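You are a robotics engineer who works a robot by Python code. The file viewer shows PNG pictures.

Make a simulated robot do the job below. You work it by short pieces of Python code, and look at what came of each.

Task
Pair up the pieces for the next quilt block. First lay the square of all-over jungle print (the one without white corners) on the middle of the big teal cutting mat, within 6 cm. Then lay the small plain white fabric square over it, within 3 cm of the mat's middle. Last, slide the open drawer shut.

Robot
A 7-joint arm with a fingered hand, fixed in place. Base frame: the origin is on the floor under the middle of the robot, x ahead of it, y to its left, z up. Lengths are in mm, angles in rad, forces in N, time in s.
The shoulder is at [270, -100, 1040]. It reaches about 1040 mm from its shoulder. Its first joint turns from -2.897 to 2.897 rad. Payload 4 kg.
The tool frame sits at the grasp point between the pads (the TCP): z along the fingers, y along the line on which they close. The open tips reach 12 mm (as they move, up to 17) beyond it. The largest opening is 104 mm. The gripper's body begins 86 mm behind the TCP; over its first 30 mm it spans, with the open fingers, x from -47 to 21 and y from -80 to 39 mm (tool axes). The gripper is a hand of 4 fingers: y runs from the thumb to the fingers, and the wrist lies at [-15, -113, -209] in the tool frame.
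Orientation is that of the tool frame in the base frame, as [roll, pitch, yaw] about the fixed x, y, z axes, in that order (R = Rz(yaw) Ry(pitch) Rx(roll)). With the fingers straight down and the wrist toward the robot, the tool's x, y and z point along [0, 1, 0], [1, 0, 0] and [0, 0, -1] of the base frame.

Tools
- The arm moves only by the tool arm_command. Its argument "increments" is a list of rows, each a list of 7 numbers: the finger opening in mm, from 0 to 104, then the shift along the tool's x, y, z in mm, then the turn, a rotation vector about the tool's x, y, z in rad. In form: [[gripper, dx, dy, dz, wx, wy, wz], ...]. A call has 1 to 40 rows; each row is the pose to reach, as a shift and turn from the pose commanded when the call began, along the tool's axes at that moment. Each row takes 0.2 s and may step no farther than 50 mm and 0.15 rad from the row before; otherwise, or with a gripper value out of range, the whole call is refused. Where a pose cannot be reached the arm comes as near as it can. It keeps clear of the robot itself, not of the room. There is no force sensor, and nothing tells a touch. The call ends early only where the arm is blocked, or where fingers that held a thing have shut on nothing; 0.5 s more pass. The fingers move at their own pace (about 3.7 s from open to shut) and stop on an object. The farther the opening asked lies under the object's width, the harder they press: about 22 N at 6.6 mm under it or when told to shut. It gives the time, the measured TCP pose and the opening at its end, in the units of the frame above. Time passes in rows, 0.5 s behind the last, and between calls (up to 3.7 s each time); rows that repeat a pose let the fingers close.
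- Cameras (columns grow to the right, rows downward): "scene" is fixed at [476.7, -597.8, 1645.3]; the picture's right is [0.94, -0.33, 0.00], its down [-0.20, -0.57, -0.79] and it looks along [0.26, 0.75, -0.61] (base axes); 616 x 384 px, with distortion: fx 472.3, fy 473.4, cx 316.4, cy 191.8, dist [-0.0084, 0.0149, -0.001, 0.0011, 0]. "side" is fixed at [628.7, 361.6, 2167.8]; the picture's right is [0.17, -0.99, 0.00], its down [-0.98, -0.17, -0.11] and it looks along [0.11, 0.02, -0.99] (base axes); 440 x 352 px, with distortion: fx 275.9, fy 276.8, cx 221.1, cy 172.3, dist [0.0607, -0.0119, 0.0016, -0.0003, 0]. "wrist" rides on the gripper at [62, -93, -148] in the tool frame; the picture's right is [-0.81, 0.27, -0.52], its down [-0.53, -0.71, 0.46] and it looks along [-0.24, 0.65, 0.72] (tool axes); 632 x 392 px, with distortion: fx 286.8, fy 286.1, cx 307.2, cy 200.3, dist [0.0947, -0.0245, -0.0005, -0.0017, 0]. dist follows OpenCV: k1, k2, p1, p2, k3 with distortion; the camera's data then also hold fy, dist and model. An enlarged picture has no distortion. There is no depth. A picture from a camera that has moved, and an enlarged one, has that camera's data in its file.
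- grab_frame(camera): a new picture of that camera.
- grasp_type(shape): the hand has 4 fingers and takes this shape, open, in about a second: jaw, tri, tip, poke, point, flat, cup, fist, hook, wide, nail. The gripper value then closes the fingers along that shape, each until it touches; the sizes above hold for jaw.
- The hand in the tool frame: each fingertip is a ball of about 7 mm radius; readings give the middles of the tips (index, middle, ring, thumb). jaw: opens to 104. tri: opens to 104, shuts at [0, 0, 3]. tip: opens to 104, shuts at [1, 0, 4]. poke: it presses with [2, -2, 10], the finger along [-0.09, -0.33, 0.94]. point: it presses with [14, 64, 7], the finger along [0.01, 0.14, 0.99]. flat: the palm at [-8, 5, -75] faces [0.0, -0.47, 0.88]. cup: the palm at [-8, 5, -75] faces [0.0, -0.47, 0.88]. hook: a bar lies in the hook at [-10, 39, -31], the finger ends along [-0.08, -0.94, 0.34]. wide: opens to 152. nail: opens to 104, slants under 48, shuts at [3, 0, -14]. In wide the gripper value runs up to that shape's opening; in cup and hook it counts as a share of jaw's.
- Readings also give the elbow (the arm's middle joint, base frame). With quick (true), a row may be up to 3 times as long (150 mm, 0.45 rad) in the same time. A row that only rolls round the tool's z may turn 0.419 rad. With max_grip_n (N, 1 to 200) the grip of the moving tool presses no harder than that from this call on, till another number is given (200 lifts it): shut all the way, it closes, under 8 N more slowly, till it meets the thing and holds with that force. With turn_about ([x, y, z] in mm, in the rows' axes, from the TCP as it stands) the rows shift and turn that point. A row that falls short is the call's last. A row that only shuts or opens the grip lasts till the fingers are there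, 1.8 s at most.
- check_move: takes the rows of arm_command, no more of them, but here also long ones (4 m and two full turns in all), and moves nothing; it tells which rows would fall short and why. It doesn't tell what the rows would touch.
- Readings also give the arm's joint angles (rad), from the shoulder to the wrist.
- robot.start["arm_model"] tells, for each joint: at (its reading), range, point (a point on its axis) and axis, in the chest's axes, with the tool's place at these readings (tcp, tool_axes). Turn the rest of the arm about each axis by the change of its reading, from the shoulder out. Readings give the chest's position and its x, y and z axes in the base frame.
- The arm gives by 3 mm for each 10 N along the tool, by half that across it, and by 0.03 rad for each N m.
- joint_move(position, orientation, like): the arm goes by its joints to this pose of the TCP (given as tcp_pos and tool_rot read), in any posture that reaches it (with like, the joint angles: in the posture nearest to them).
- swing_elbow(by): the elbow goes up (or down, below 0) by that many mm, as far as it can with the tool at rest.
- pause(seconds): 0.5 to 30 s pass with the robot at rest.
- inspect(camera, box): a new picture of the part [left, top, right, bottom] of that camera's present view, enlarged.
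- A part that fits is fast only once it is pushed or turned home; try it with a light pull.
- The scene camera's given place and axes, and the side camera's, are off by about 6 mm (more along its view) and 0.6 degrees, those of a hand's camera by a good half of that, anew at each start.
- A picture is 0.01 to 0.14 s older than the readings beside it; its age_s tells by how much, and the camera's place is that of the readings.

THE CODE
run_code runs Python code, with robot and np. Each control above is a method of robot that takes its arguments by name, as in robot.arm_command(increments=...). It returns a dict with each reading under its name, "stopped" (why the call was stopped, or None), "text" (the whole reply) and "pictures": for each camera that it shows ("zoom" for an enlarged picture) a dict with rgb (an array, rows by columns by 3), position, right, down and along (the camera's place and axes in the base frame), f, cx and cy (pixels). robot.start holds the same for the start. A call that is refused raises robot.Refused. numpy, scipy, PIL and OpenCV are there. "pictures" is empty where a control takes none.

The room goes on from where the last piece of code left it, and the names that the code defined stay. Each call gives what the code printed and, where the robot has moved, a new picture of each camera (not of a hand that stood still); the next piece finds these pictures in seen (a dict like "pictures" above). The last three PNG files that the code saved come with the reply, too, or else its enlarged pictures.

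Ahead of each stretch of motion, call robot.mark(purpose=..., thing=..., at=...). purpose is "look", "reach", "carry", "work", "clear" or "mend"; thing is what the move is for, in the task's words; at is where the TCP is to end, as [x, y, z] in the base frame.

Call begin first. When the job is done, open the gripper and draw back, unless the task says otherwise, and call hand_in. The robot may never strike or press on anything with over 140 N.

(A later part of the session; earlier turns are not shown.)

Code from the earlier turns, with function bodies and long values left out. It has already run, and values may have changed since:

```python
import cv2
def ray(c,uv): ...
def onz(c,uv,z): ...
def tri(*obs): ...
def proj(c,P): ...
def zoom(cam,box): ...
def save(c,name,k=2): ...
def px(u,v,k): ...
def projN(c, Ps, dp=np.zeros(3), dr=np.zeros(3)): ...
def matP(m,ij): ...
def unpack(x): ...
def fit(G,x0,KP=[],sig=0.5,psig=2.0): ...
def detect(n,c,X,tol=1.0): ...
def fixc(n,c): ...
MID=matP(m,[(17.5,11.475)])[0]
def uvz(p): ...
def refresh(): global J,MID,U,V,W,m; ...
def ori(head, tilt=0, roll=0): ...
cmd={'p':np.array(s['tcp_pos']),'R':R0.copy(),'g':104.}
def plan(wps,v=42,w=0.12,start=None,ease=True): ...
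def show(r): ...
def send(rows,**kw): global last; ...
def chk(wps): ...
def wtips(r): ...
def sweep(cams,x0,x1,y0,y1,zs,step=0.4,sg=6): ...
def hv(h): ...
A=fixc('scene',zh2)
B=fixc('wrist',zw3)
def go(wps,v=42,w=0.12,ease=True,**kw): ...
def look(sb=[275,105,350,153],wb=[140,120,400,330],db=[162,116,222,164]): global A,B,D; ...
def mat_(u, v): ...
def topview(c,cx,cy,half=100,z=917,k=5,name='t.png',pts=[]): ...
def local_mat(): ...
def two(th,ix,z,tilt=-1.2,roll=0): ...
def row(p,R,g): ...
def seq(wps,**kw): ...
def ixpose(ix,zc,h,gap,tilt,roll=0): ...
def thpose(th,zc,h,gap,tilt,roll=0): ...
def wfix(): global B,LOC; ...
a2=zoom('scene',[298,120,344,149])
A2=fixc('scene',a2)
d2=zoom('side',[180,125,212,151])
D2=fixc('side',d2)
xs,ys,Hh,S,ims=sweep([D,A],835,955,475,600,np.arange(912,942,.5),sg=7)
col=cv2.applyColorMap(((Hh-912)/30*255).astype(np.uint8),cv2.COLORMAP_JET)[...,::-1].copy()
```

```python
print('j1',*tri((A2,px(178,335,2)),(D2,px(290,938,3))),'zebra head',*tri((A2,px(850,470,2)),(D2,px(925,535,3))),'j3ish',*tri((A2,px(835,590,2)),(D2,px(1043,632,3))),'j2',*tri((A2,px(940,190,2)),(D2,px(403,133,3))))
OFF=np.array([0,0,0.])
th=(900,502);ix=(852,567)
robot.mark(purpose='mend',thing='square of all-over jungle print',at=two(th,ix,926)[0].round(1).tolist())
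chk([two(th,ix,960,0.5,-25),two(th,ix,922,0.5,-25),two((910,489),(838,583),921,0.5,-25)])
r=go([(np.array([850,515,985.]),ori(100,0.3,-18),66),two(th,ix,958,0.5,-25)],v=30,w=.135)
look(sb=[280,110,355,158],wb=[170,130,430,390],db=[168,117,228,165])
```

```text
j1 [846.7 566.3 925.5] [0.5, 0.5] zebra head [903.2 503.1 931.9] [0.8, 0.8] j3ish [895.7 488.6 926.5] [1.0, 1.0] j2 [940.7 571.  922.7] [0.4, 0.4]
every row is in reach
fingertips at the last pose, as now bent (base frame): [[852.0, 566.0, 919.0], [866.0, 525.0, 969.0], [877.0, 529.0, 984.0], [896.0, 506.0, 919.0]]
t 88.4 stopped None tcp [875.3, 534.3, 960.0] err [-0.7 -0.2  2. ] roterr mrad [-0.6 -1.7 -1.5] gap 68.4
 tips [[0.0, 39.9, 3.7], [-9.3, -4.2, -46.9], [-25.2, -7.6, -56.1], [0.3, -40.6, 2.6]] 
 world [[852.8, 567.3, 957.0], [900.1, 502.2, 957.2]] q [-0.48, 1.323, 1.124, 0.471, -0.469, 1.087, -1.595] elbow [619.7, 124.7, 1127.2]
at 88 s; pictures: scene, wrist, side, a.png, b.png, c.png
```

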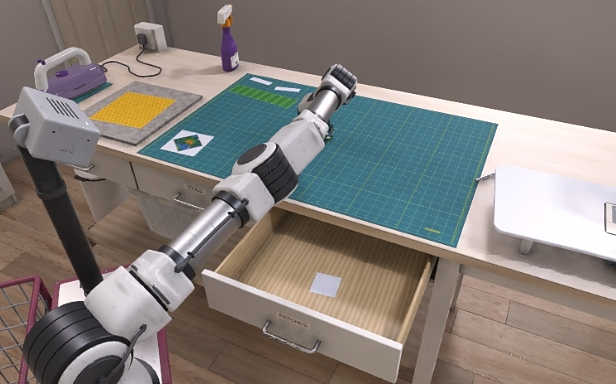

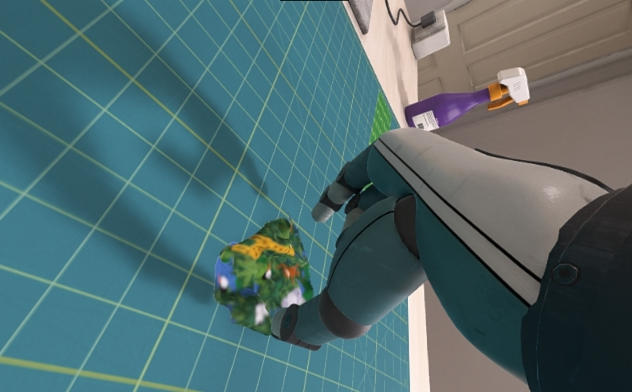

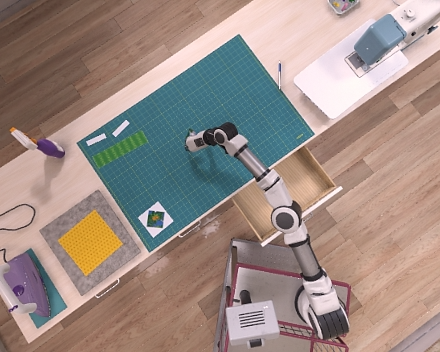

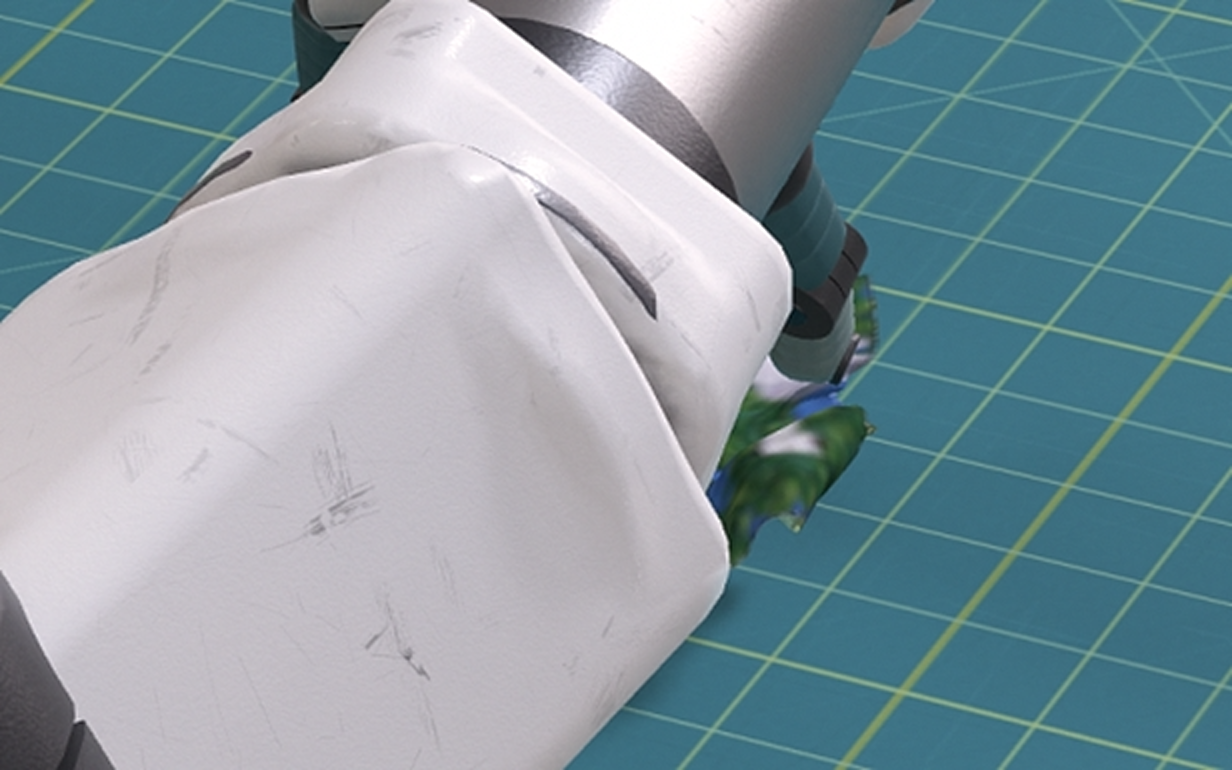

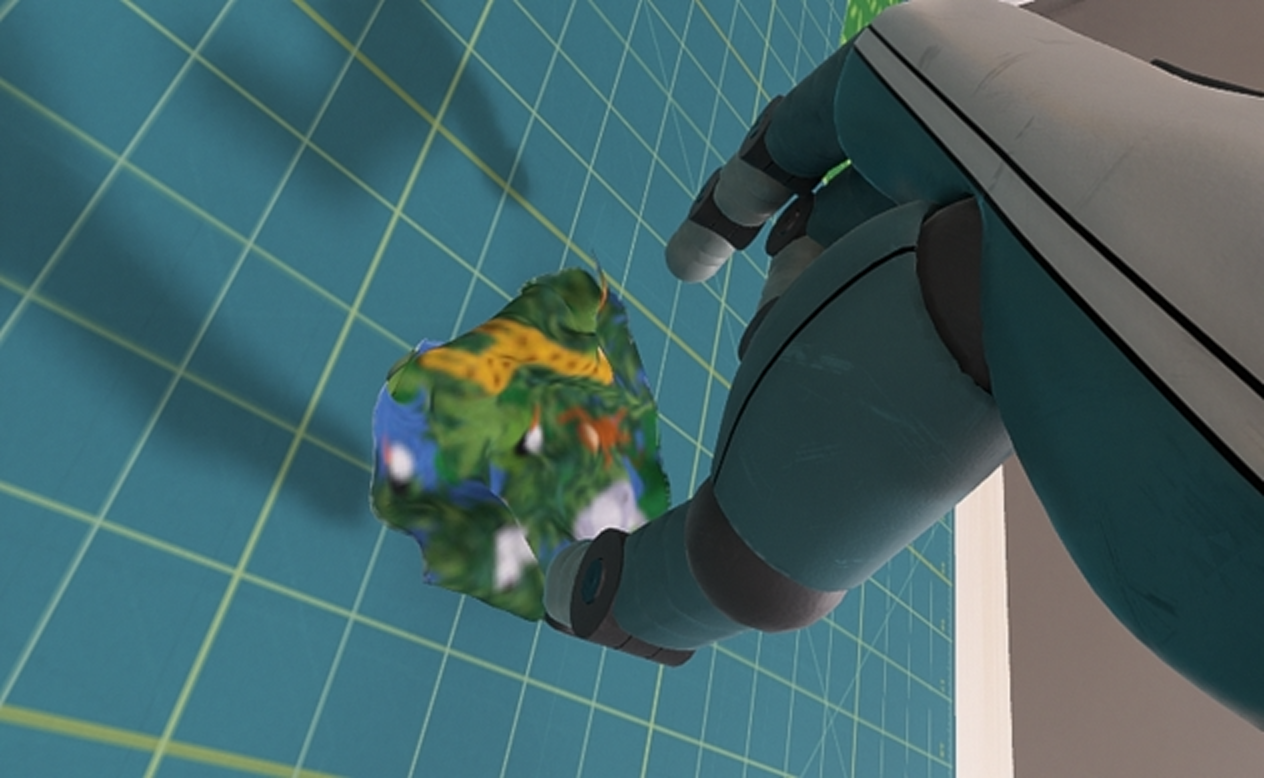

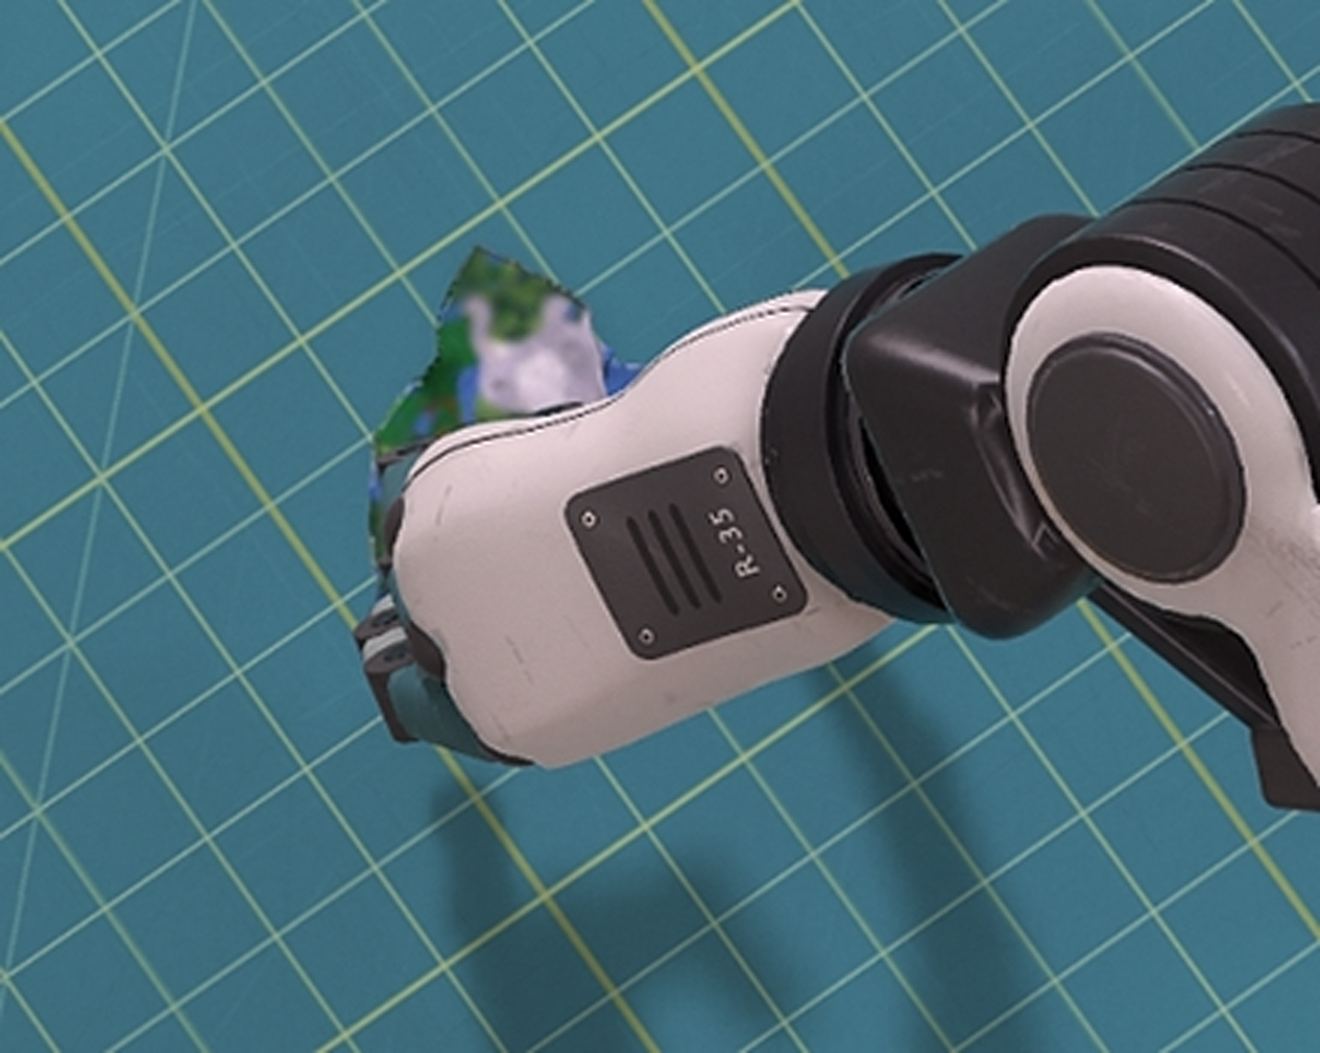

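```python
th=np.array((900.,501));ix=np.array((855.5,568.5))
def twog(th,ix,z,t,ro,g): a=two(th,ix,z,t,ro);return (a[0],a[1],g)
g=cmd['g']
r=seq([twog(th,ix,z,0.5,-25,g) for z in (950,941,933,926,921.5)])
look(sb=[280,110,355,158],wb=[170,130,430,390],db=[168,117,228,165])
```

```text
t 90.0 stopped None tcp [876.2, 534.3, 926.6] err [-1.5 -0.5  5.1] roterr mrad [4.1 1.3 0.2] gap 67.5
 tips [[0.0, 39.9, 3.7], [-9.3, -4.2, -46.9], [-25.2, -7.6, -56.1], [-1.0, -40.8, 3.2]] 
 world [[855.6, 568.5, 923.4], [900.5, 501.4, 923.9]] q [-0.436, 1.326, 1.093, 0.604, -0.478, 0.955, -1.532] elbow [632.8, 109.6, 1123.6]
at 90 s; pictures: scene, wrist, side, a.png, b.png, c.png
```

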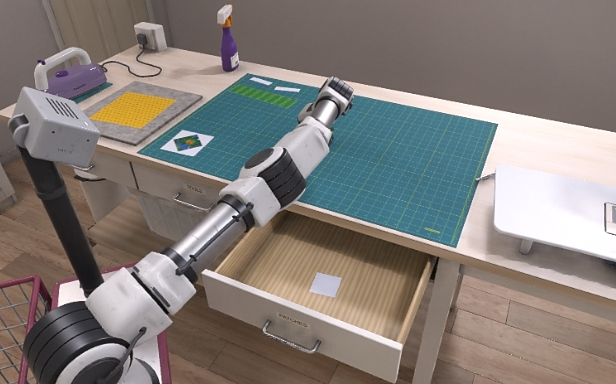

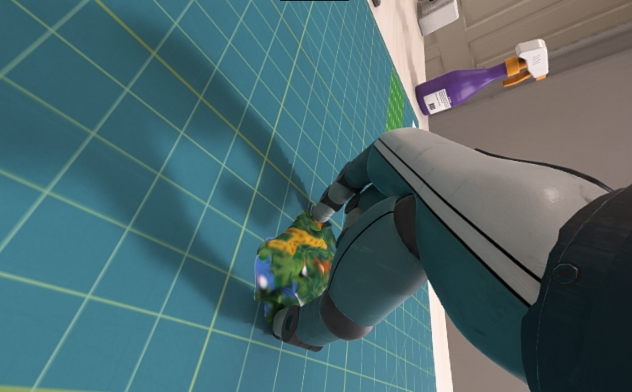

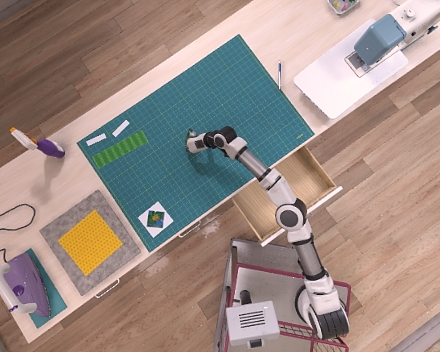

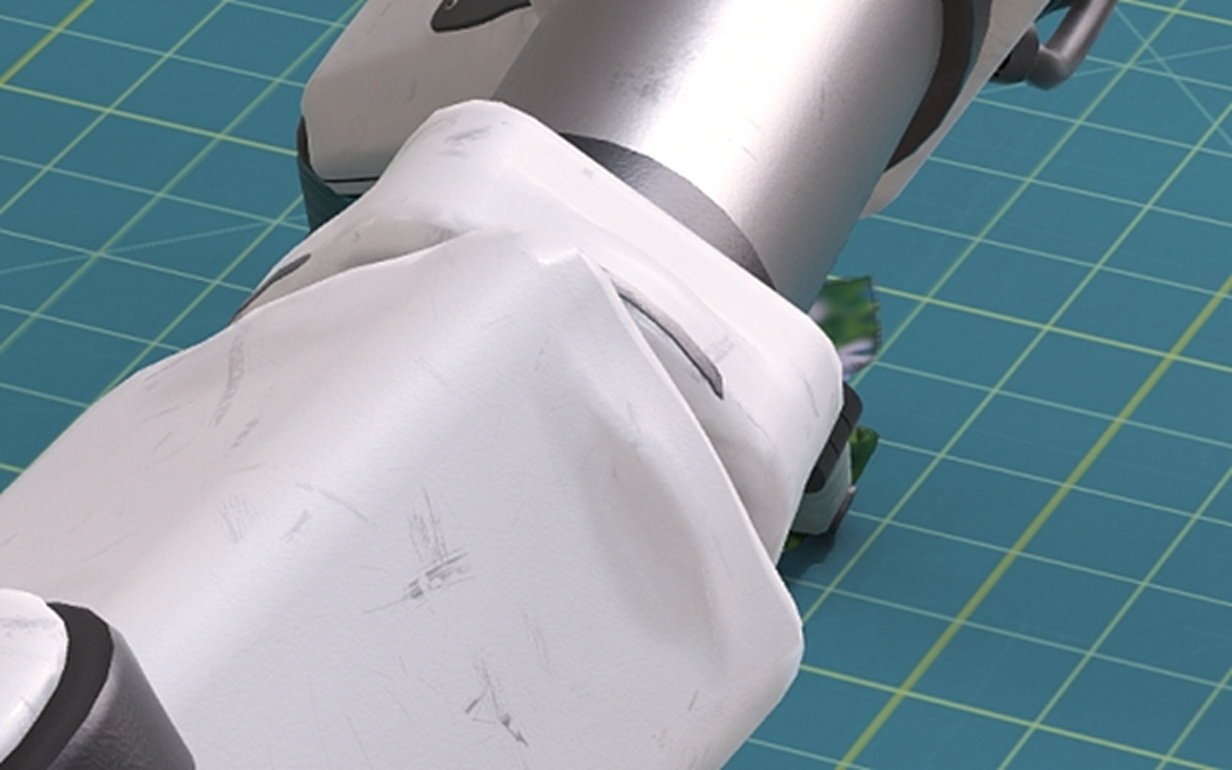

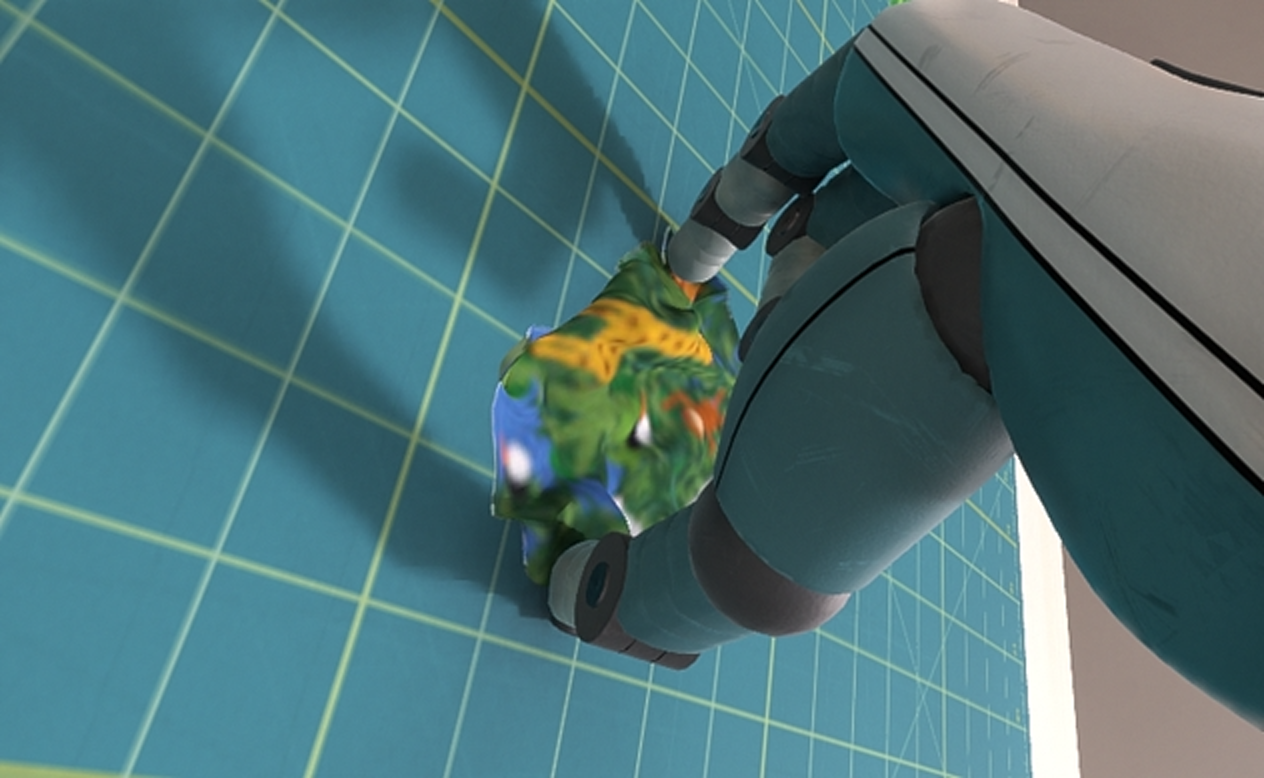

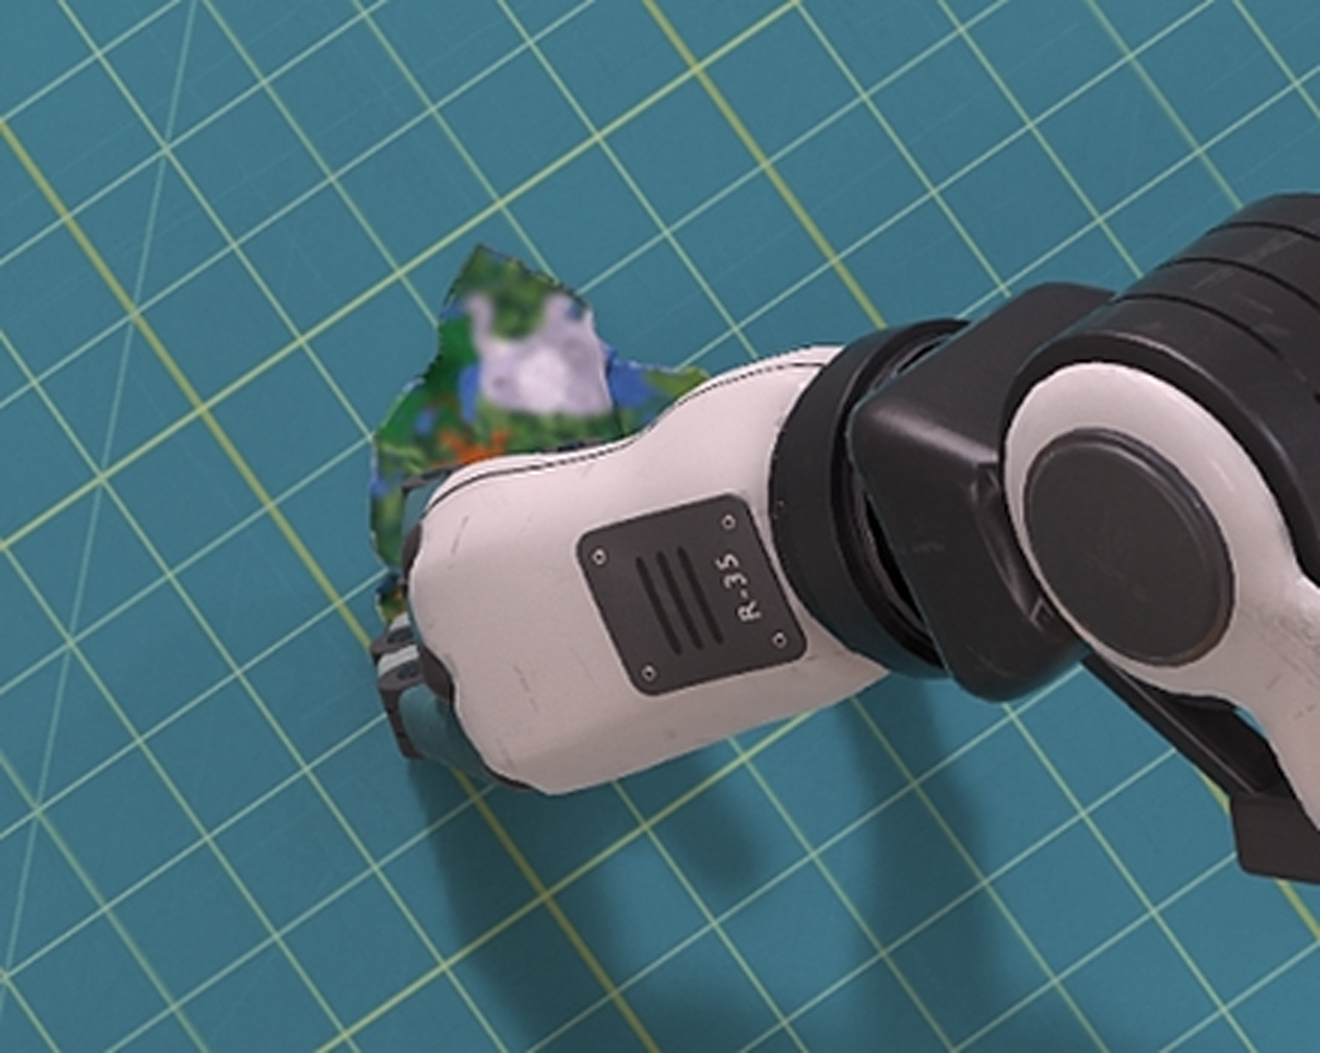

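```python
th2=np.array((903.,496));ix2=np.array((835.,592.5))
r=seq([two(th+(th2-th)*k/9,ix+(ix2-ix)*k/9,920.8-1.3*k/9,0.3,-25) for k in range(1,10)])
look(sb=[280,110,355,158],wb=[170,130,430,390],db=[168,117,228,165])
```

```text
t 92.3 stopped None tcp [868.0, 543.3, 923.7] err [-1.  -1.   4.2] roterr mrad [-4.1 -1.8  8. ] gap 91.6
 tips [[0.5, 53.8, 2.4], [-9.3, -4.2, -46.9], [-25.2, -7.6, -56.1], [1.0, -60.5, 0.4]] 
 world [[837.7, 587.8, 922.0], [902.0, 493.2, 922.2]] q [-0.457, 1.339, 1.101, 0.578, -0.471, 0.97, -1.559] elbow [625.7, 113.9, 1119.9]
at 94 s; pictures: scene, wrist, side, a.png, b.png, c.png
```

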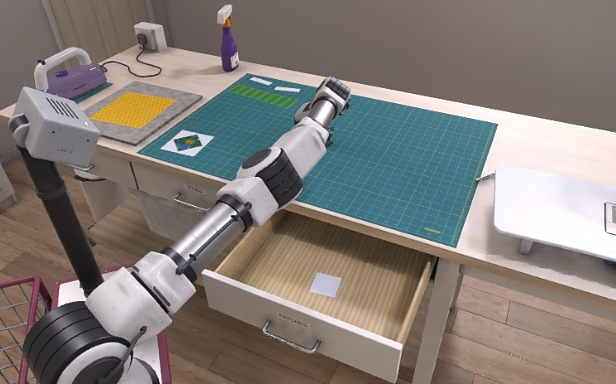

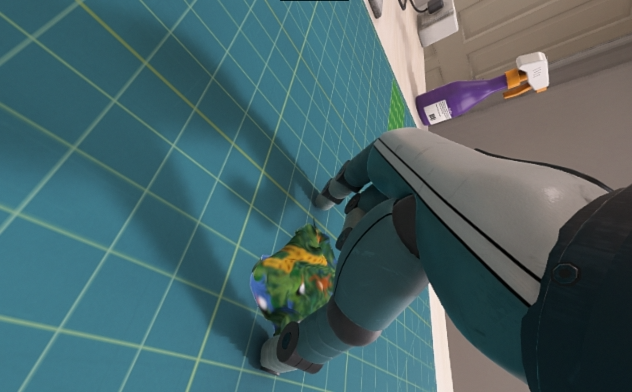

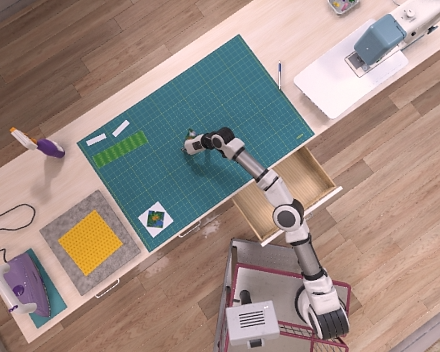

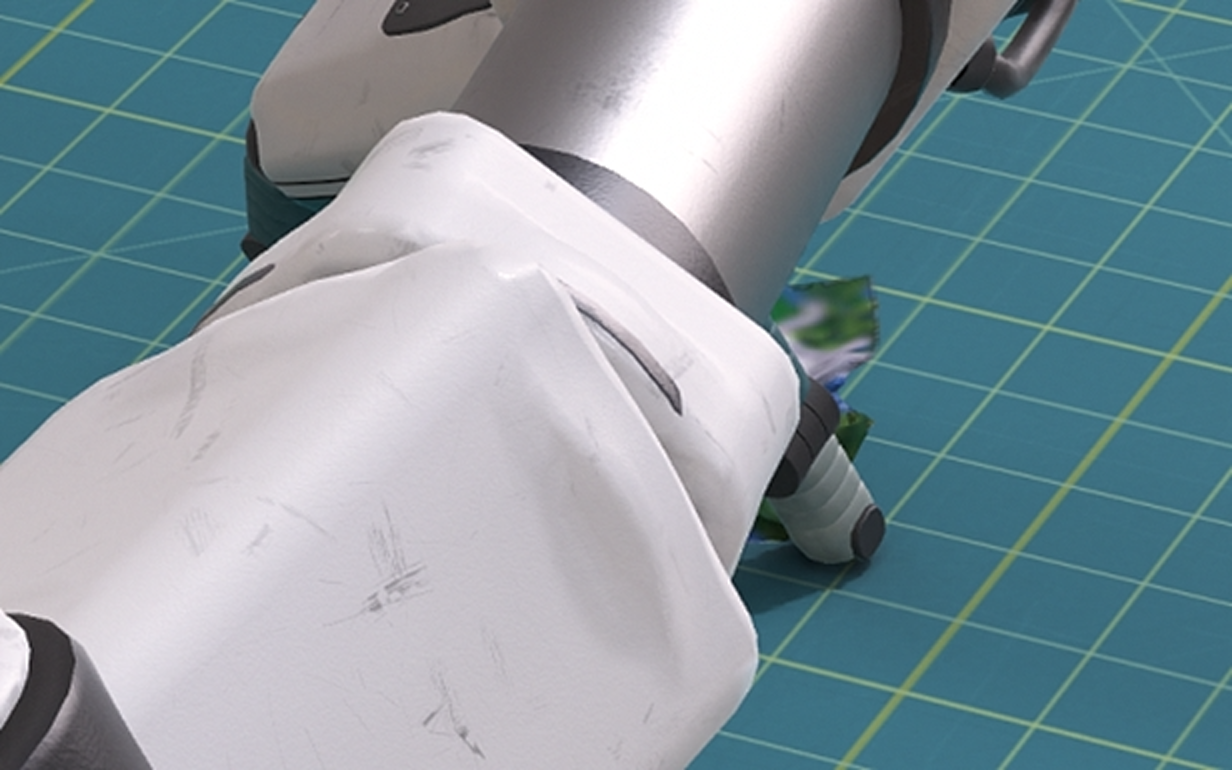

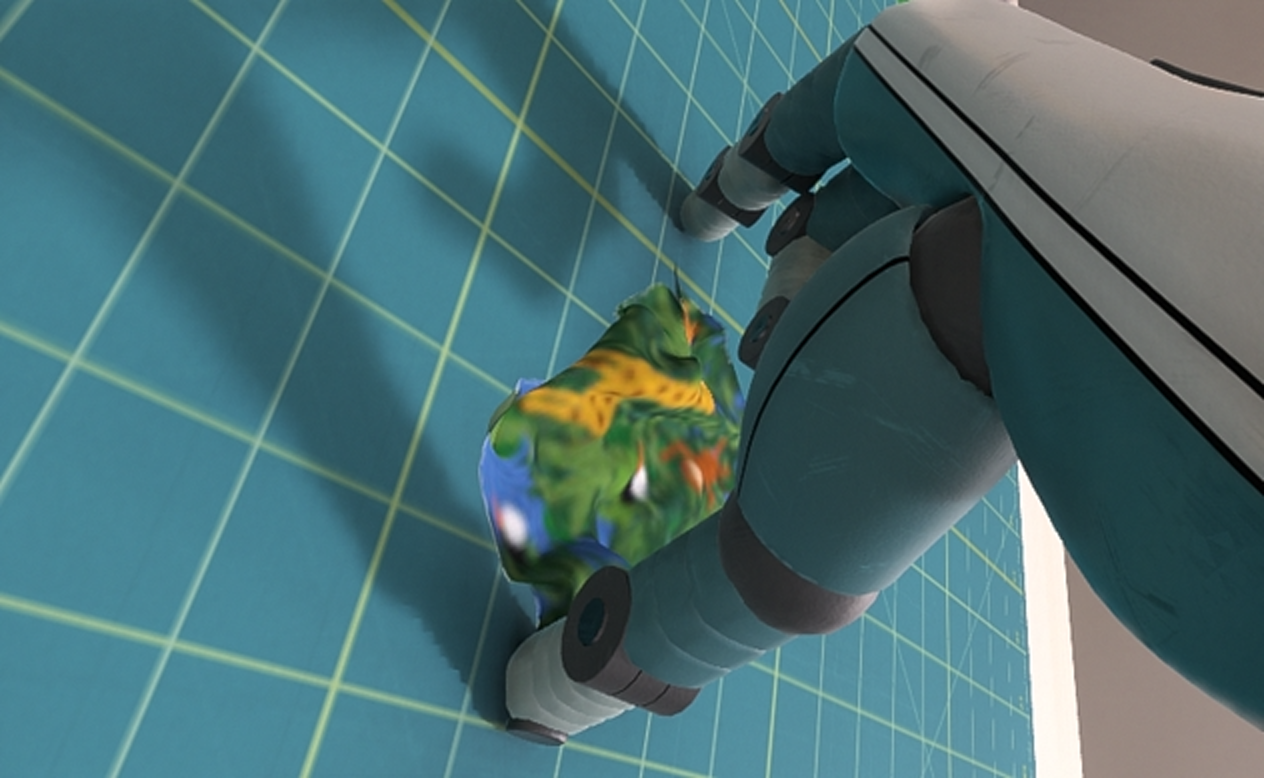

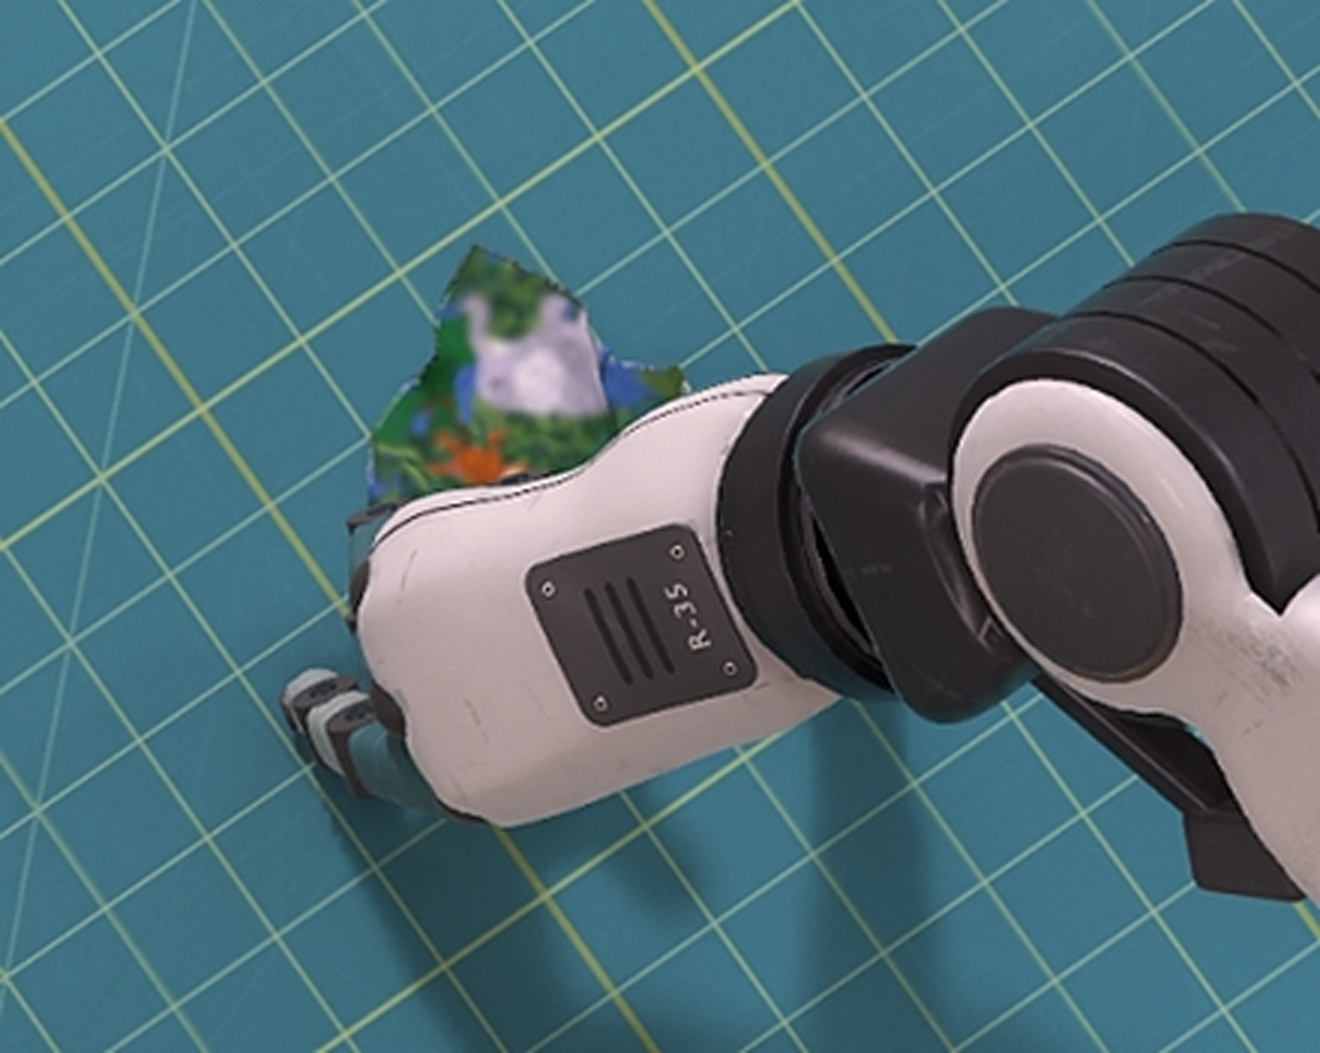

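```python
import time
poly=np.array([(942,572),(934,548),(922,540),(923,521),(897,490),(879,487),(860,497),(854,508),(856,526),(850,549),(852,561),(848,568),(860,578),(897,586),(913,578),(925,577)],np.float32)
print(cv2.contourArea(poly)/112.5**2,cv2.contourArea(cv2.convexHull(poly))/112.5**2)
b2=zoom('wrist',[240,215,350,345]);save(b2['rgb'][:,140:500],'b.png',3)
```

```text
0.4980148148148148 0.5197827160493828
at 96 s; pictures: b.png
```

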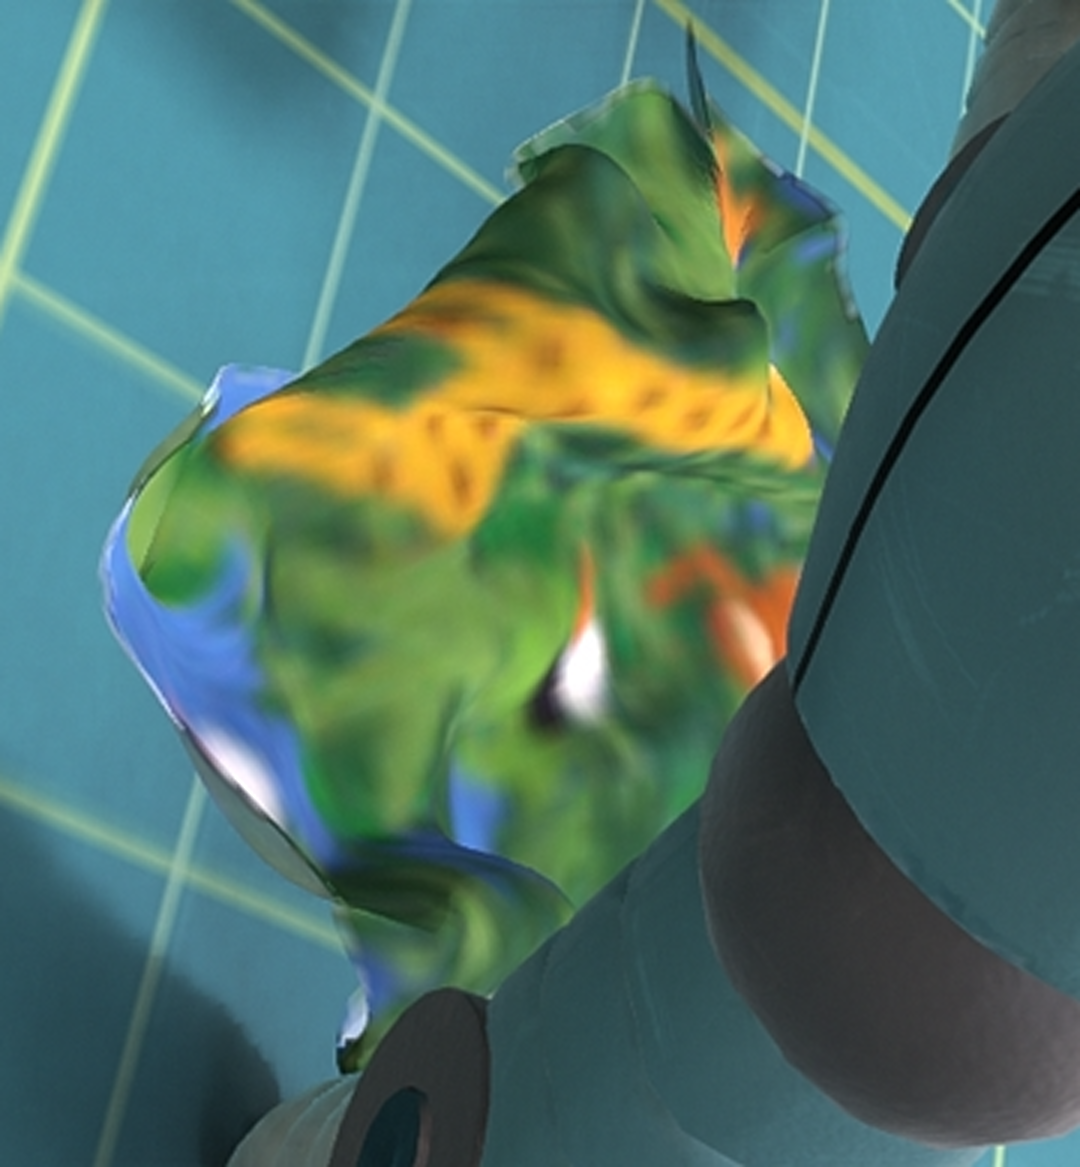

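```python
hh=42
robot.mark(purpose='mend',thing='square of all-over jungle print',at=[861,503,927])
r=go([(cmd['p']+[0,0,30],cmd['R'],cmd['g']),(np.array([864,520,972.]),ori(85,0,-14),60),(np.array([860,502,958.]),ori(hh,0),18)],v=30,w=.135)
look(sb=[285,112,355,156],wb=[170,130,430,390],db=[168,117,228,165])
```

```text
t 100.1 stopped None tcp [858.1, 501.5, 961.1] err [-1.9 -0.5  3.1] roterr mrad [1.6 2.  0.8] gap 17.7
 tips [[0.5, 12.2, 2.8], [-8.1, -4.0, -48.1], [-25.1, -7.6, -56.9], [0.8, -12.2, 1.9]] 
 world [[866.8, 510.0, 958.3], [848.5, 493.9, 959.2]] q [-0.632, 0.937, 0.339, 1.014, -0.504, 0.609, 0.344] elbow [556.8, 126.1, 1260.7]
at 100 s; pictures: scene, wrist, side, a.png, b.png, c.png
```

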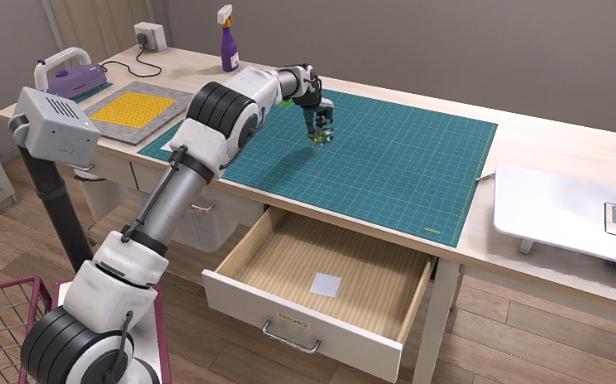

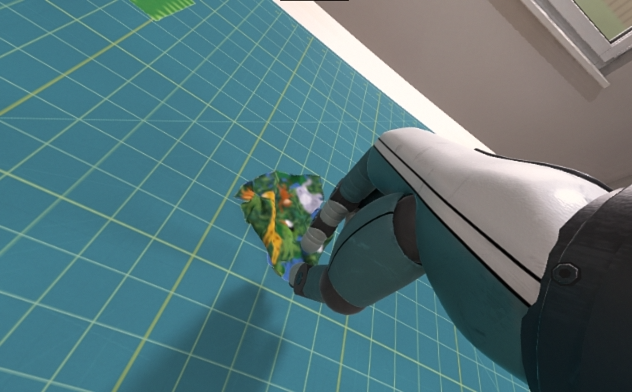

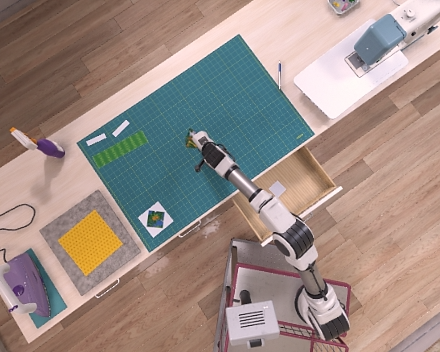

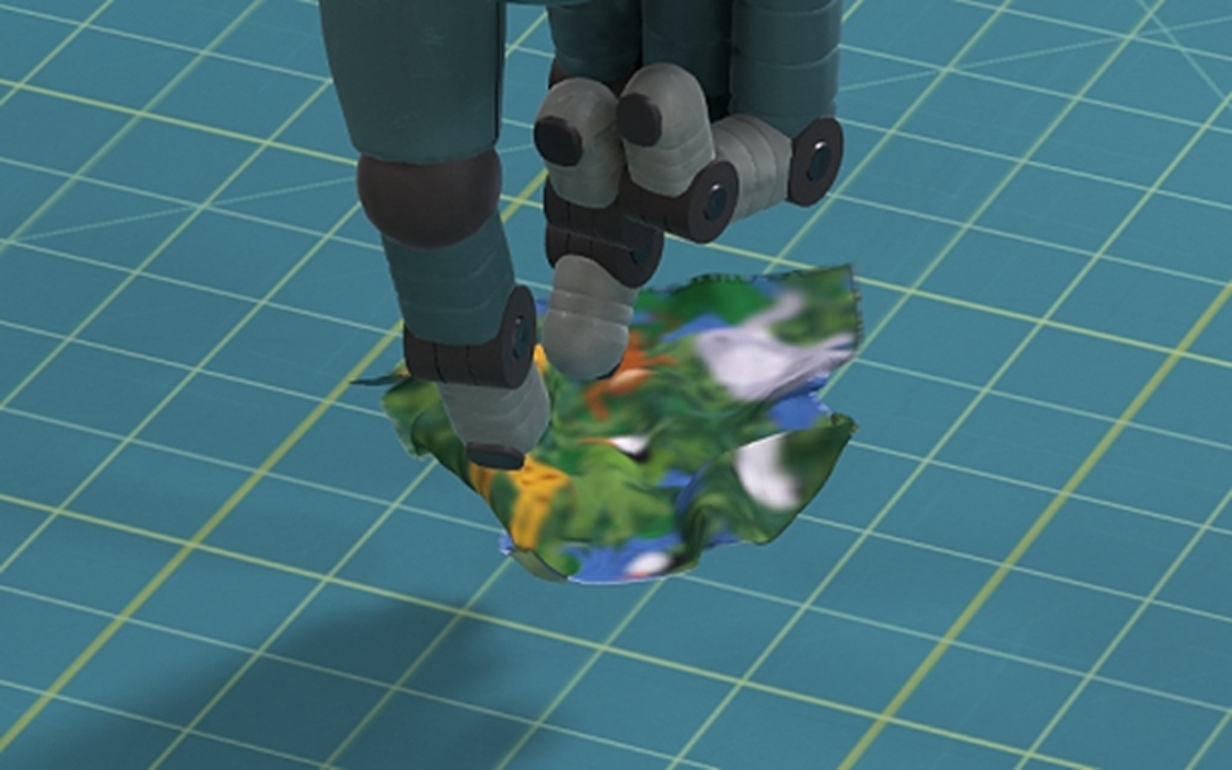

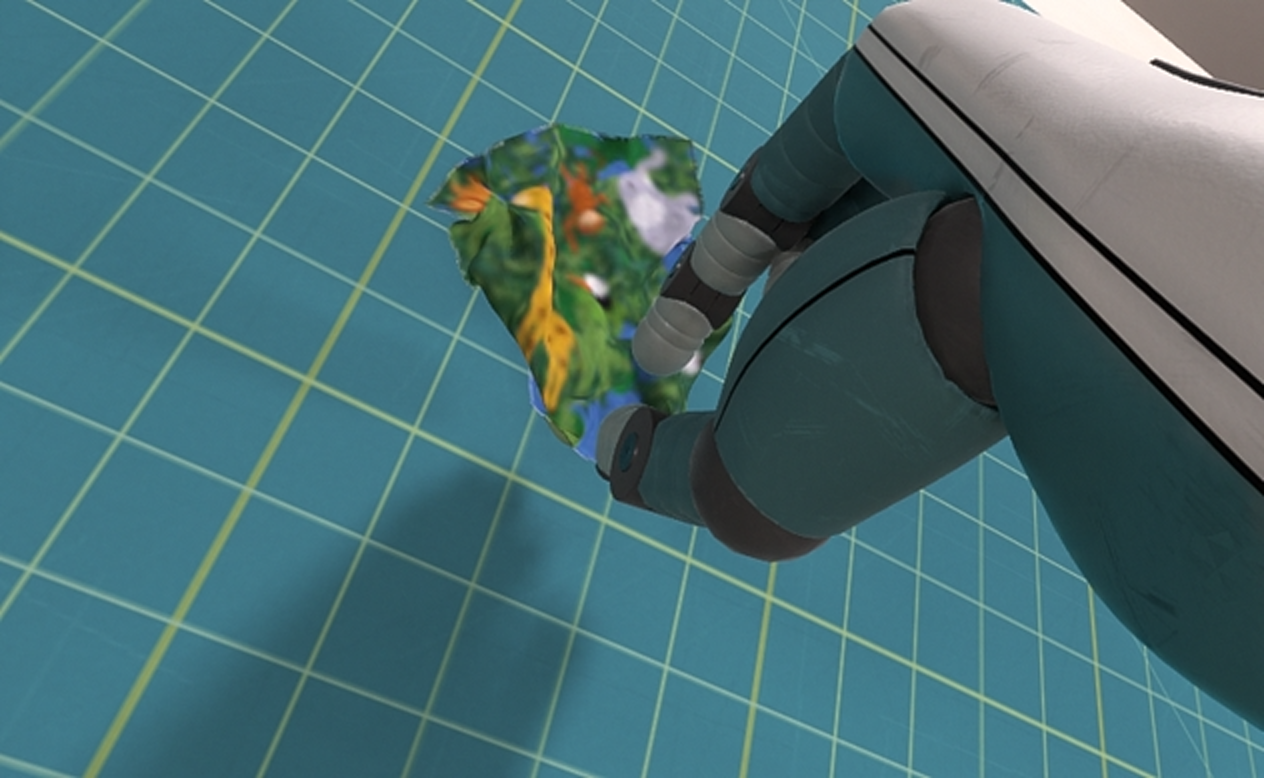

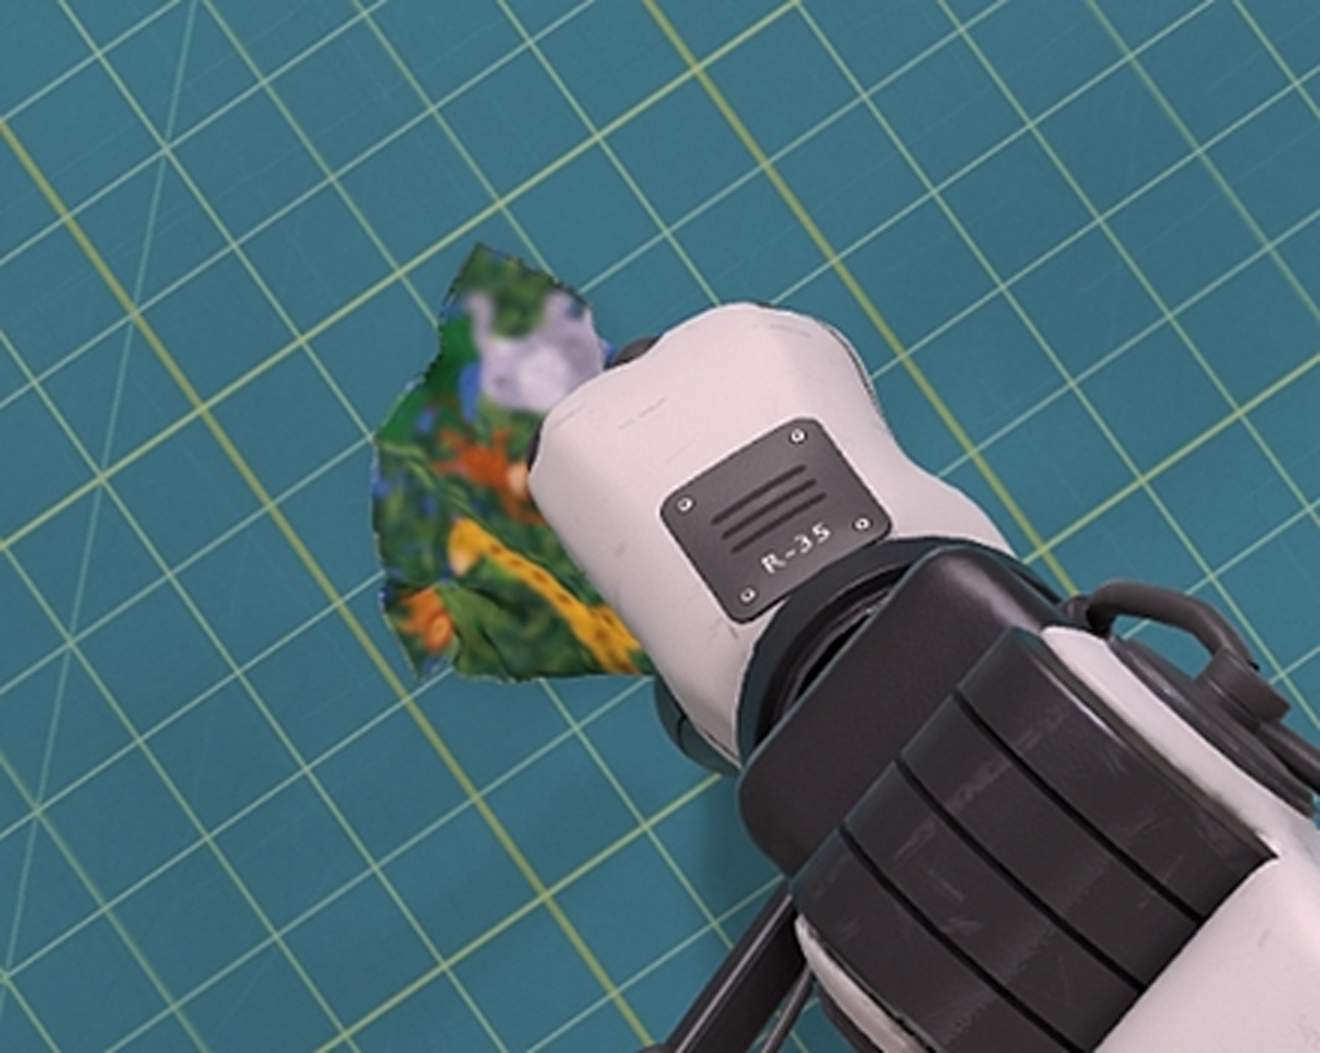

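```python
print(tri((A,px(566,577,2)),(B,px(574,448,2))))
c0=np.array([864.,503.5,0])
r=seq([(c0+[0,0,z],ori(hh,-0.5),25) for z in (953,946,939,932,927,923.5)])
look(sb=[285,112,355,156],wb=[200,160,400,360],db=[168,117,228,165])
```

```text
(array([862.7, 499.8, 917.4]), [0.7, 0.7])
t 101.6 stopped None tcp [862.7, 503.7, 928.2] err [-1.3  0.2  4.7] roterr mrad [-4.1 -4.   0.9] gap 26.8
 tips [[0.1, 19.0, 2.3], [-9.4, -4.4, -47.1], [-25.2, -6.9, -55.4], [0.1, -19.8, 2.7]] 
 world [[876.8, 516.5, 925.8], [847.9, 490.5, 925.6]] q [-0.642, 0.979, 0.318, 1.016, -0.513, 0.567, 0.354] elbow [561.0, 132.0, 1246.3]
at 102 s; pictures: scene, wrist, side, a.png, b.png, c.png
```

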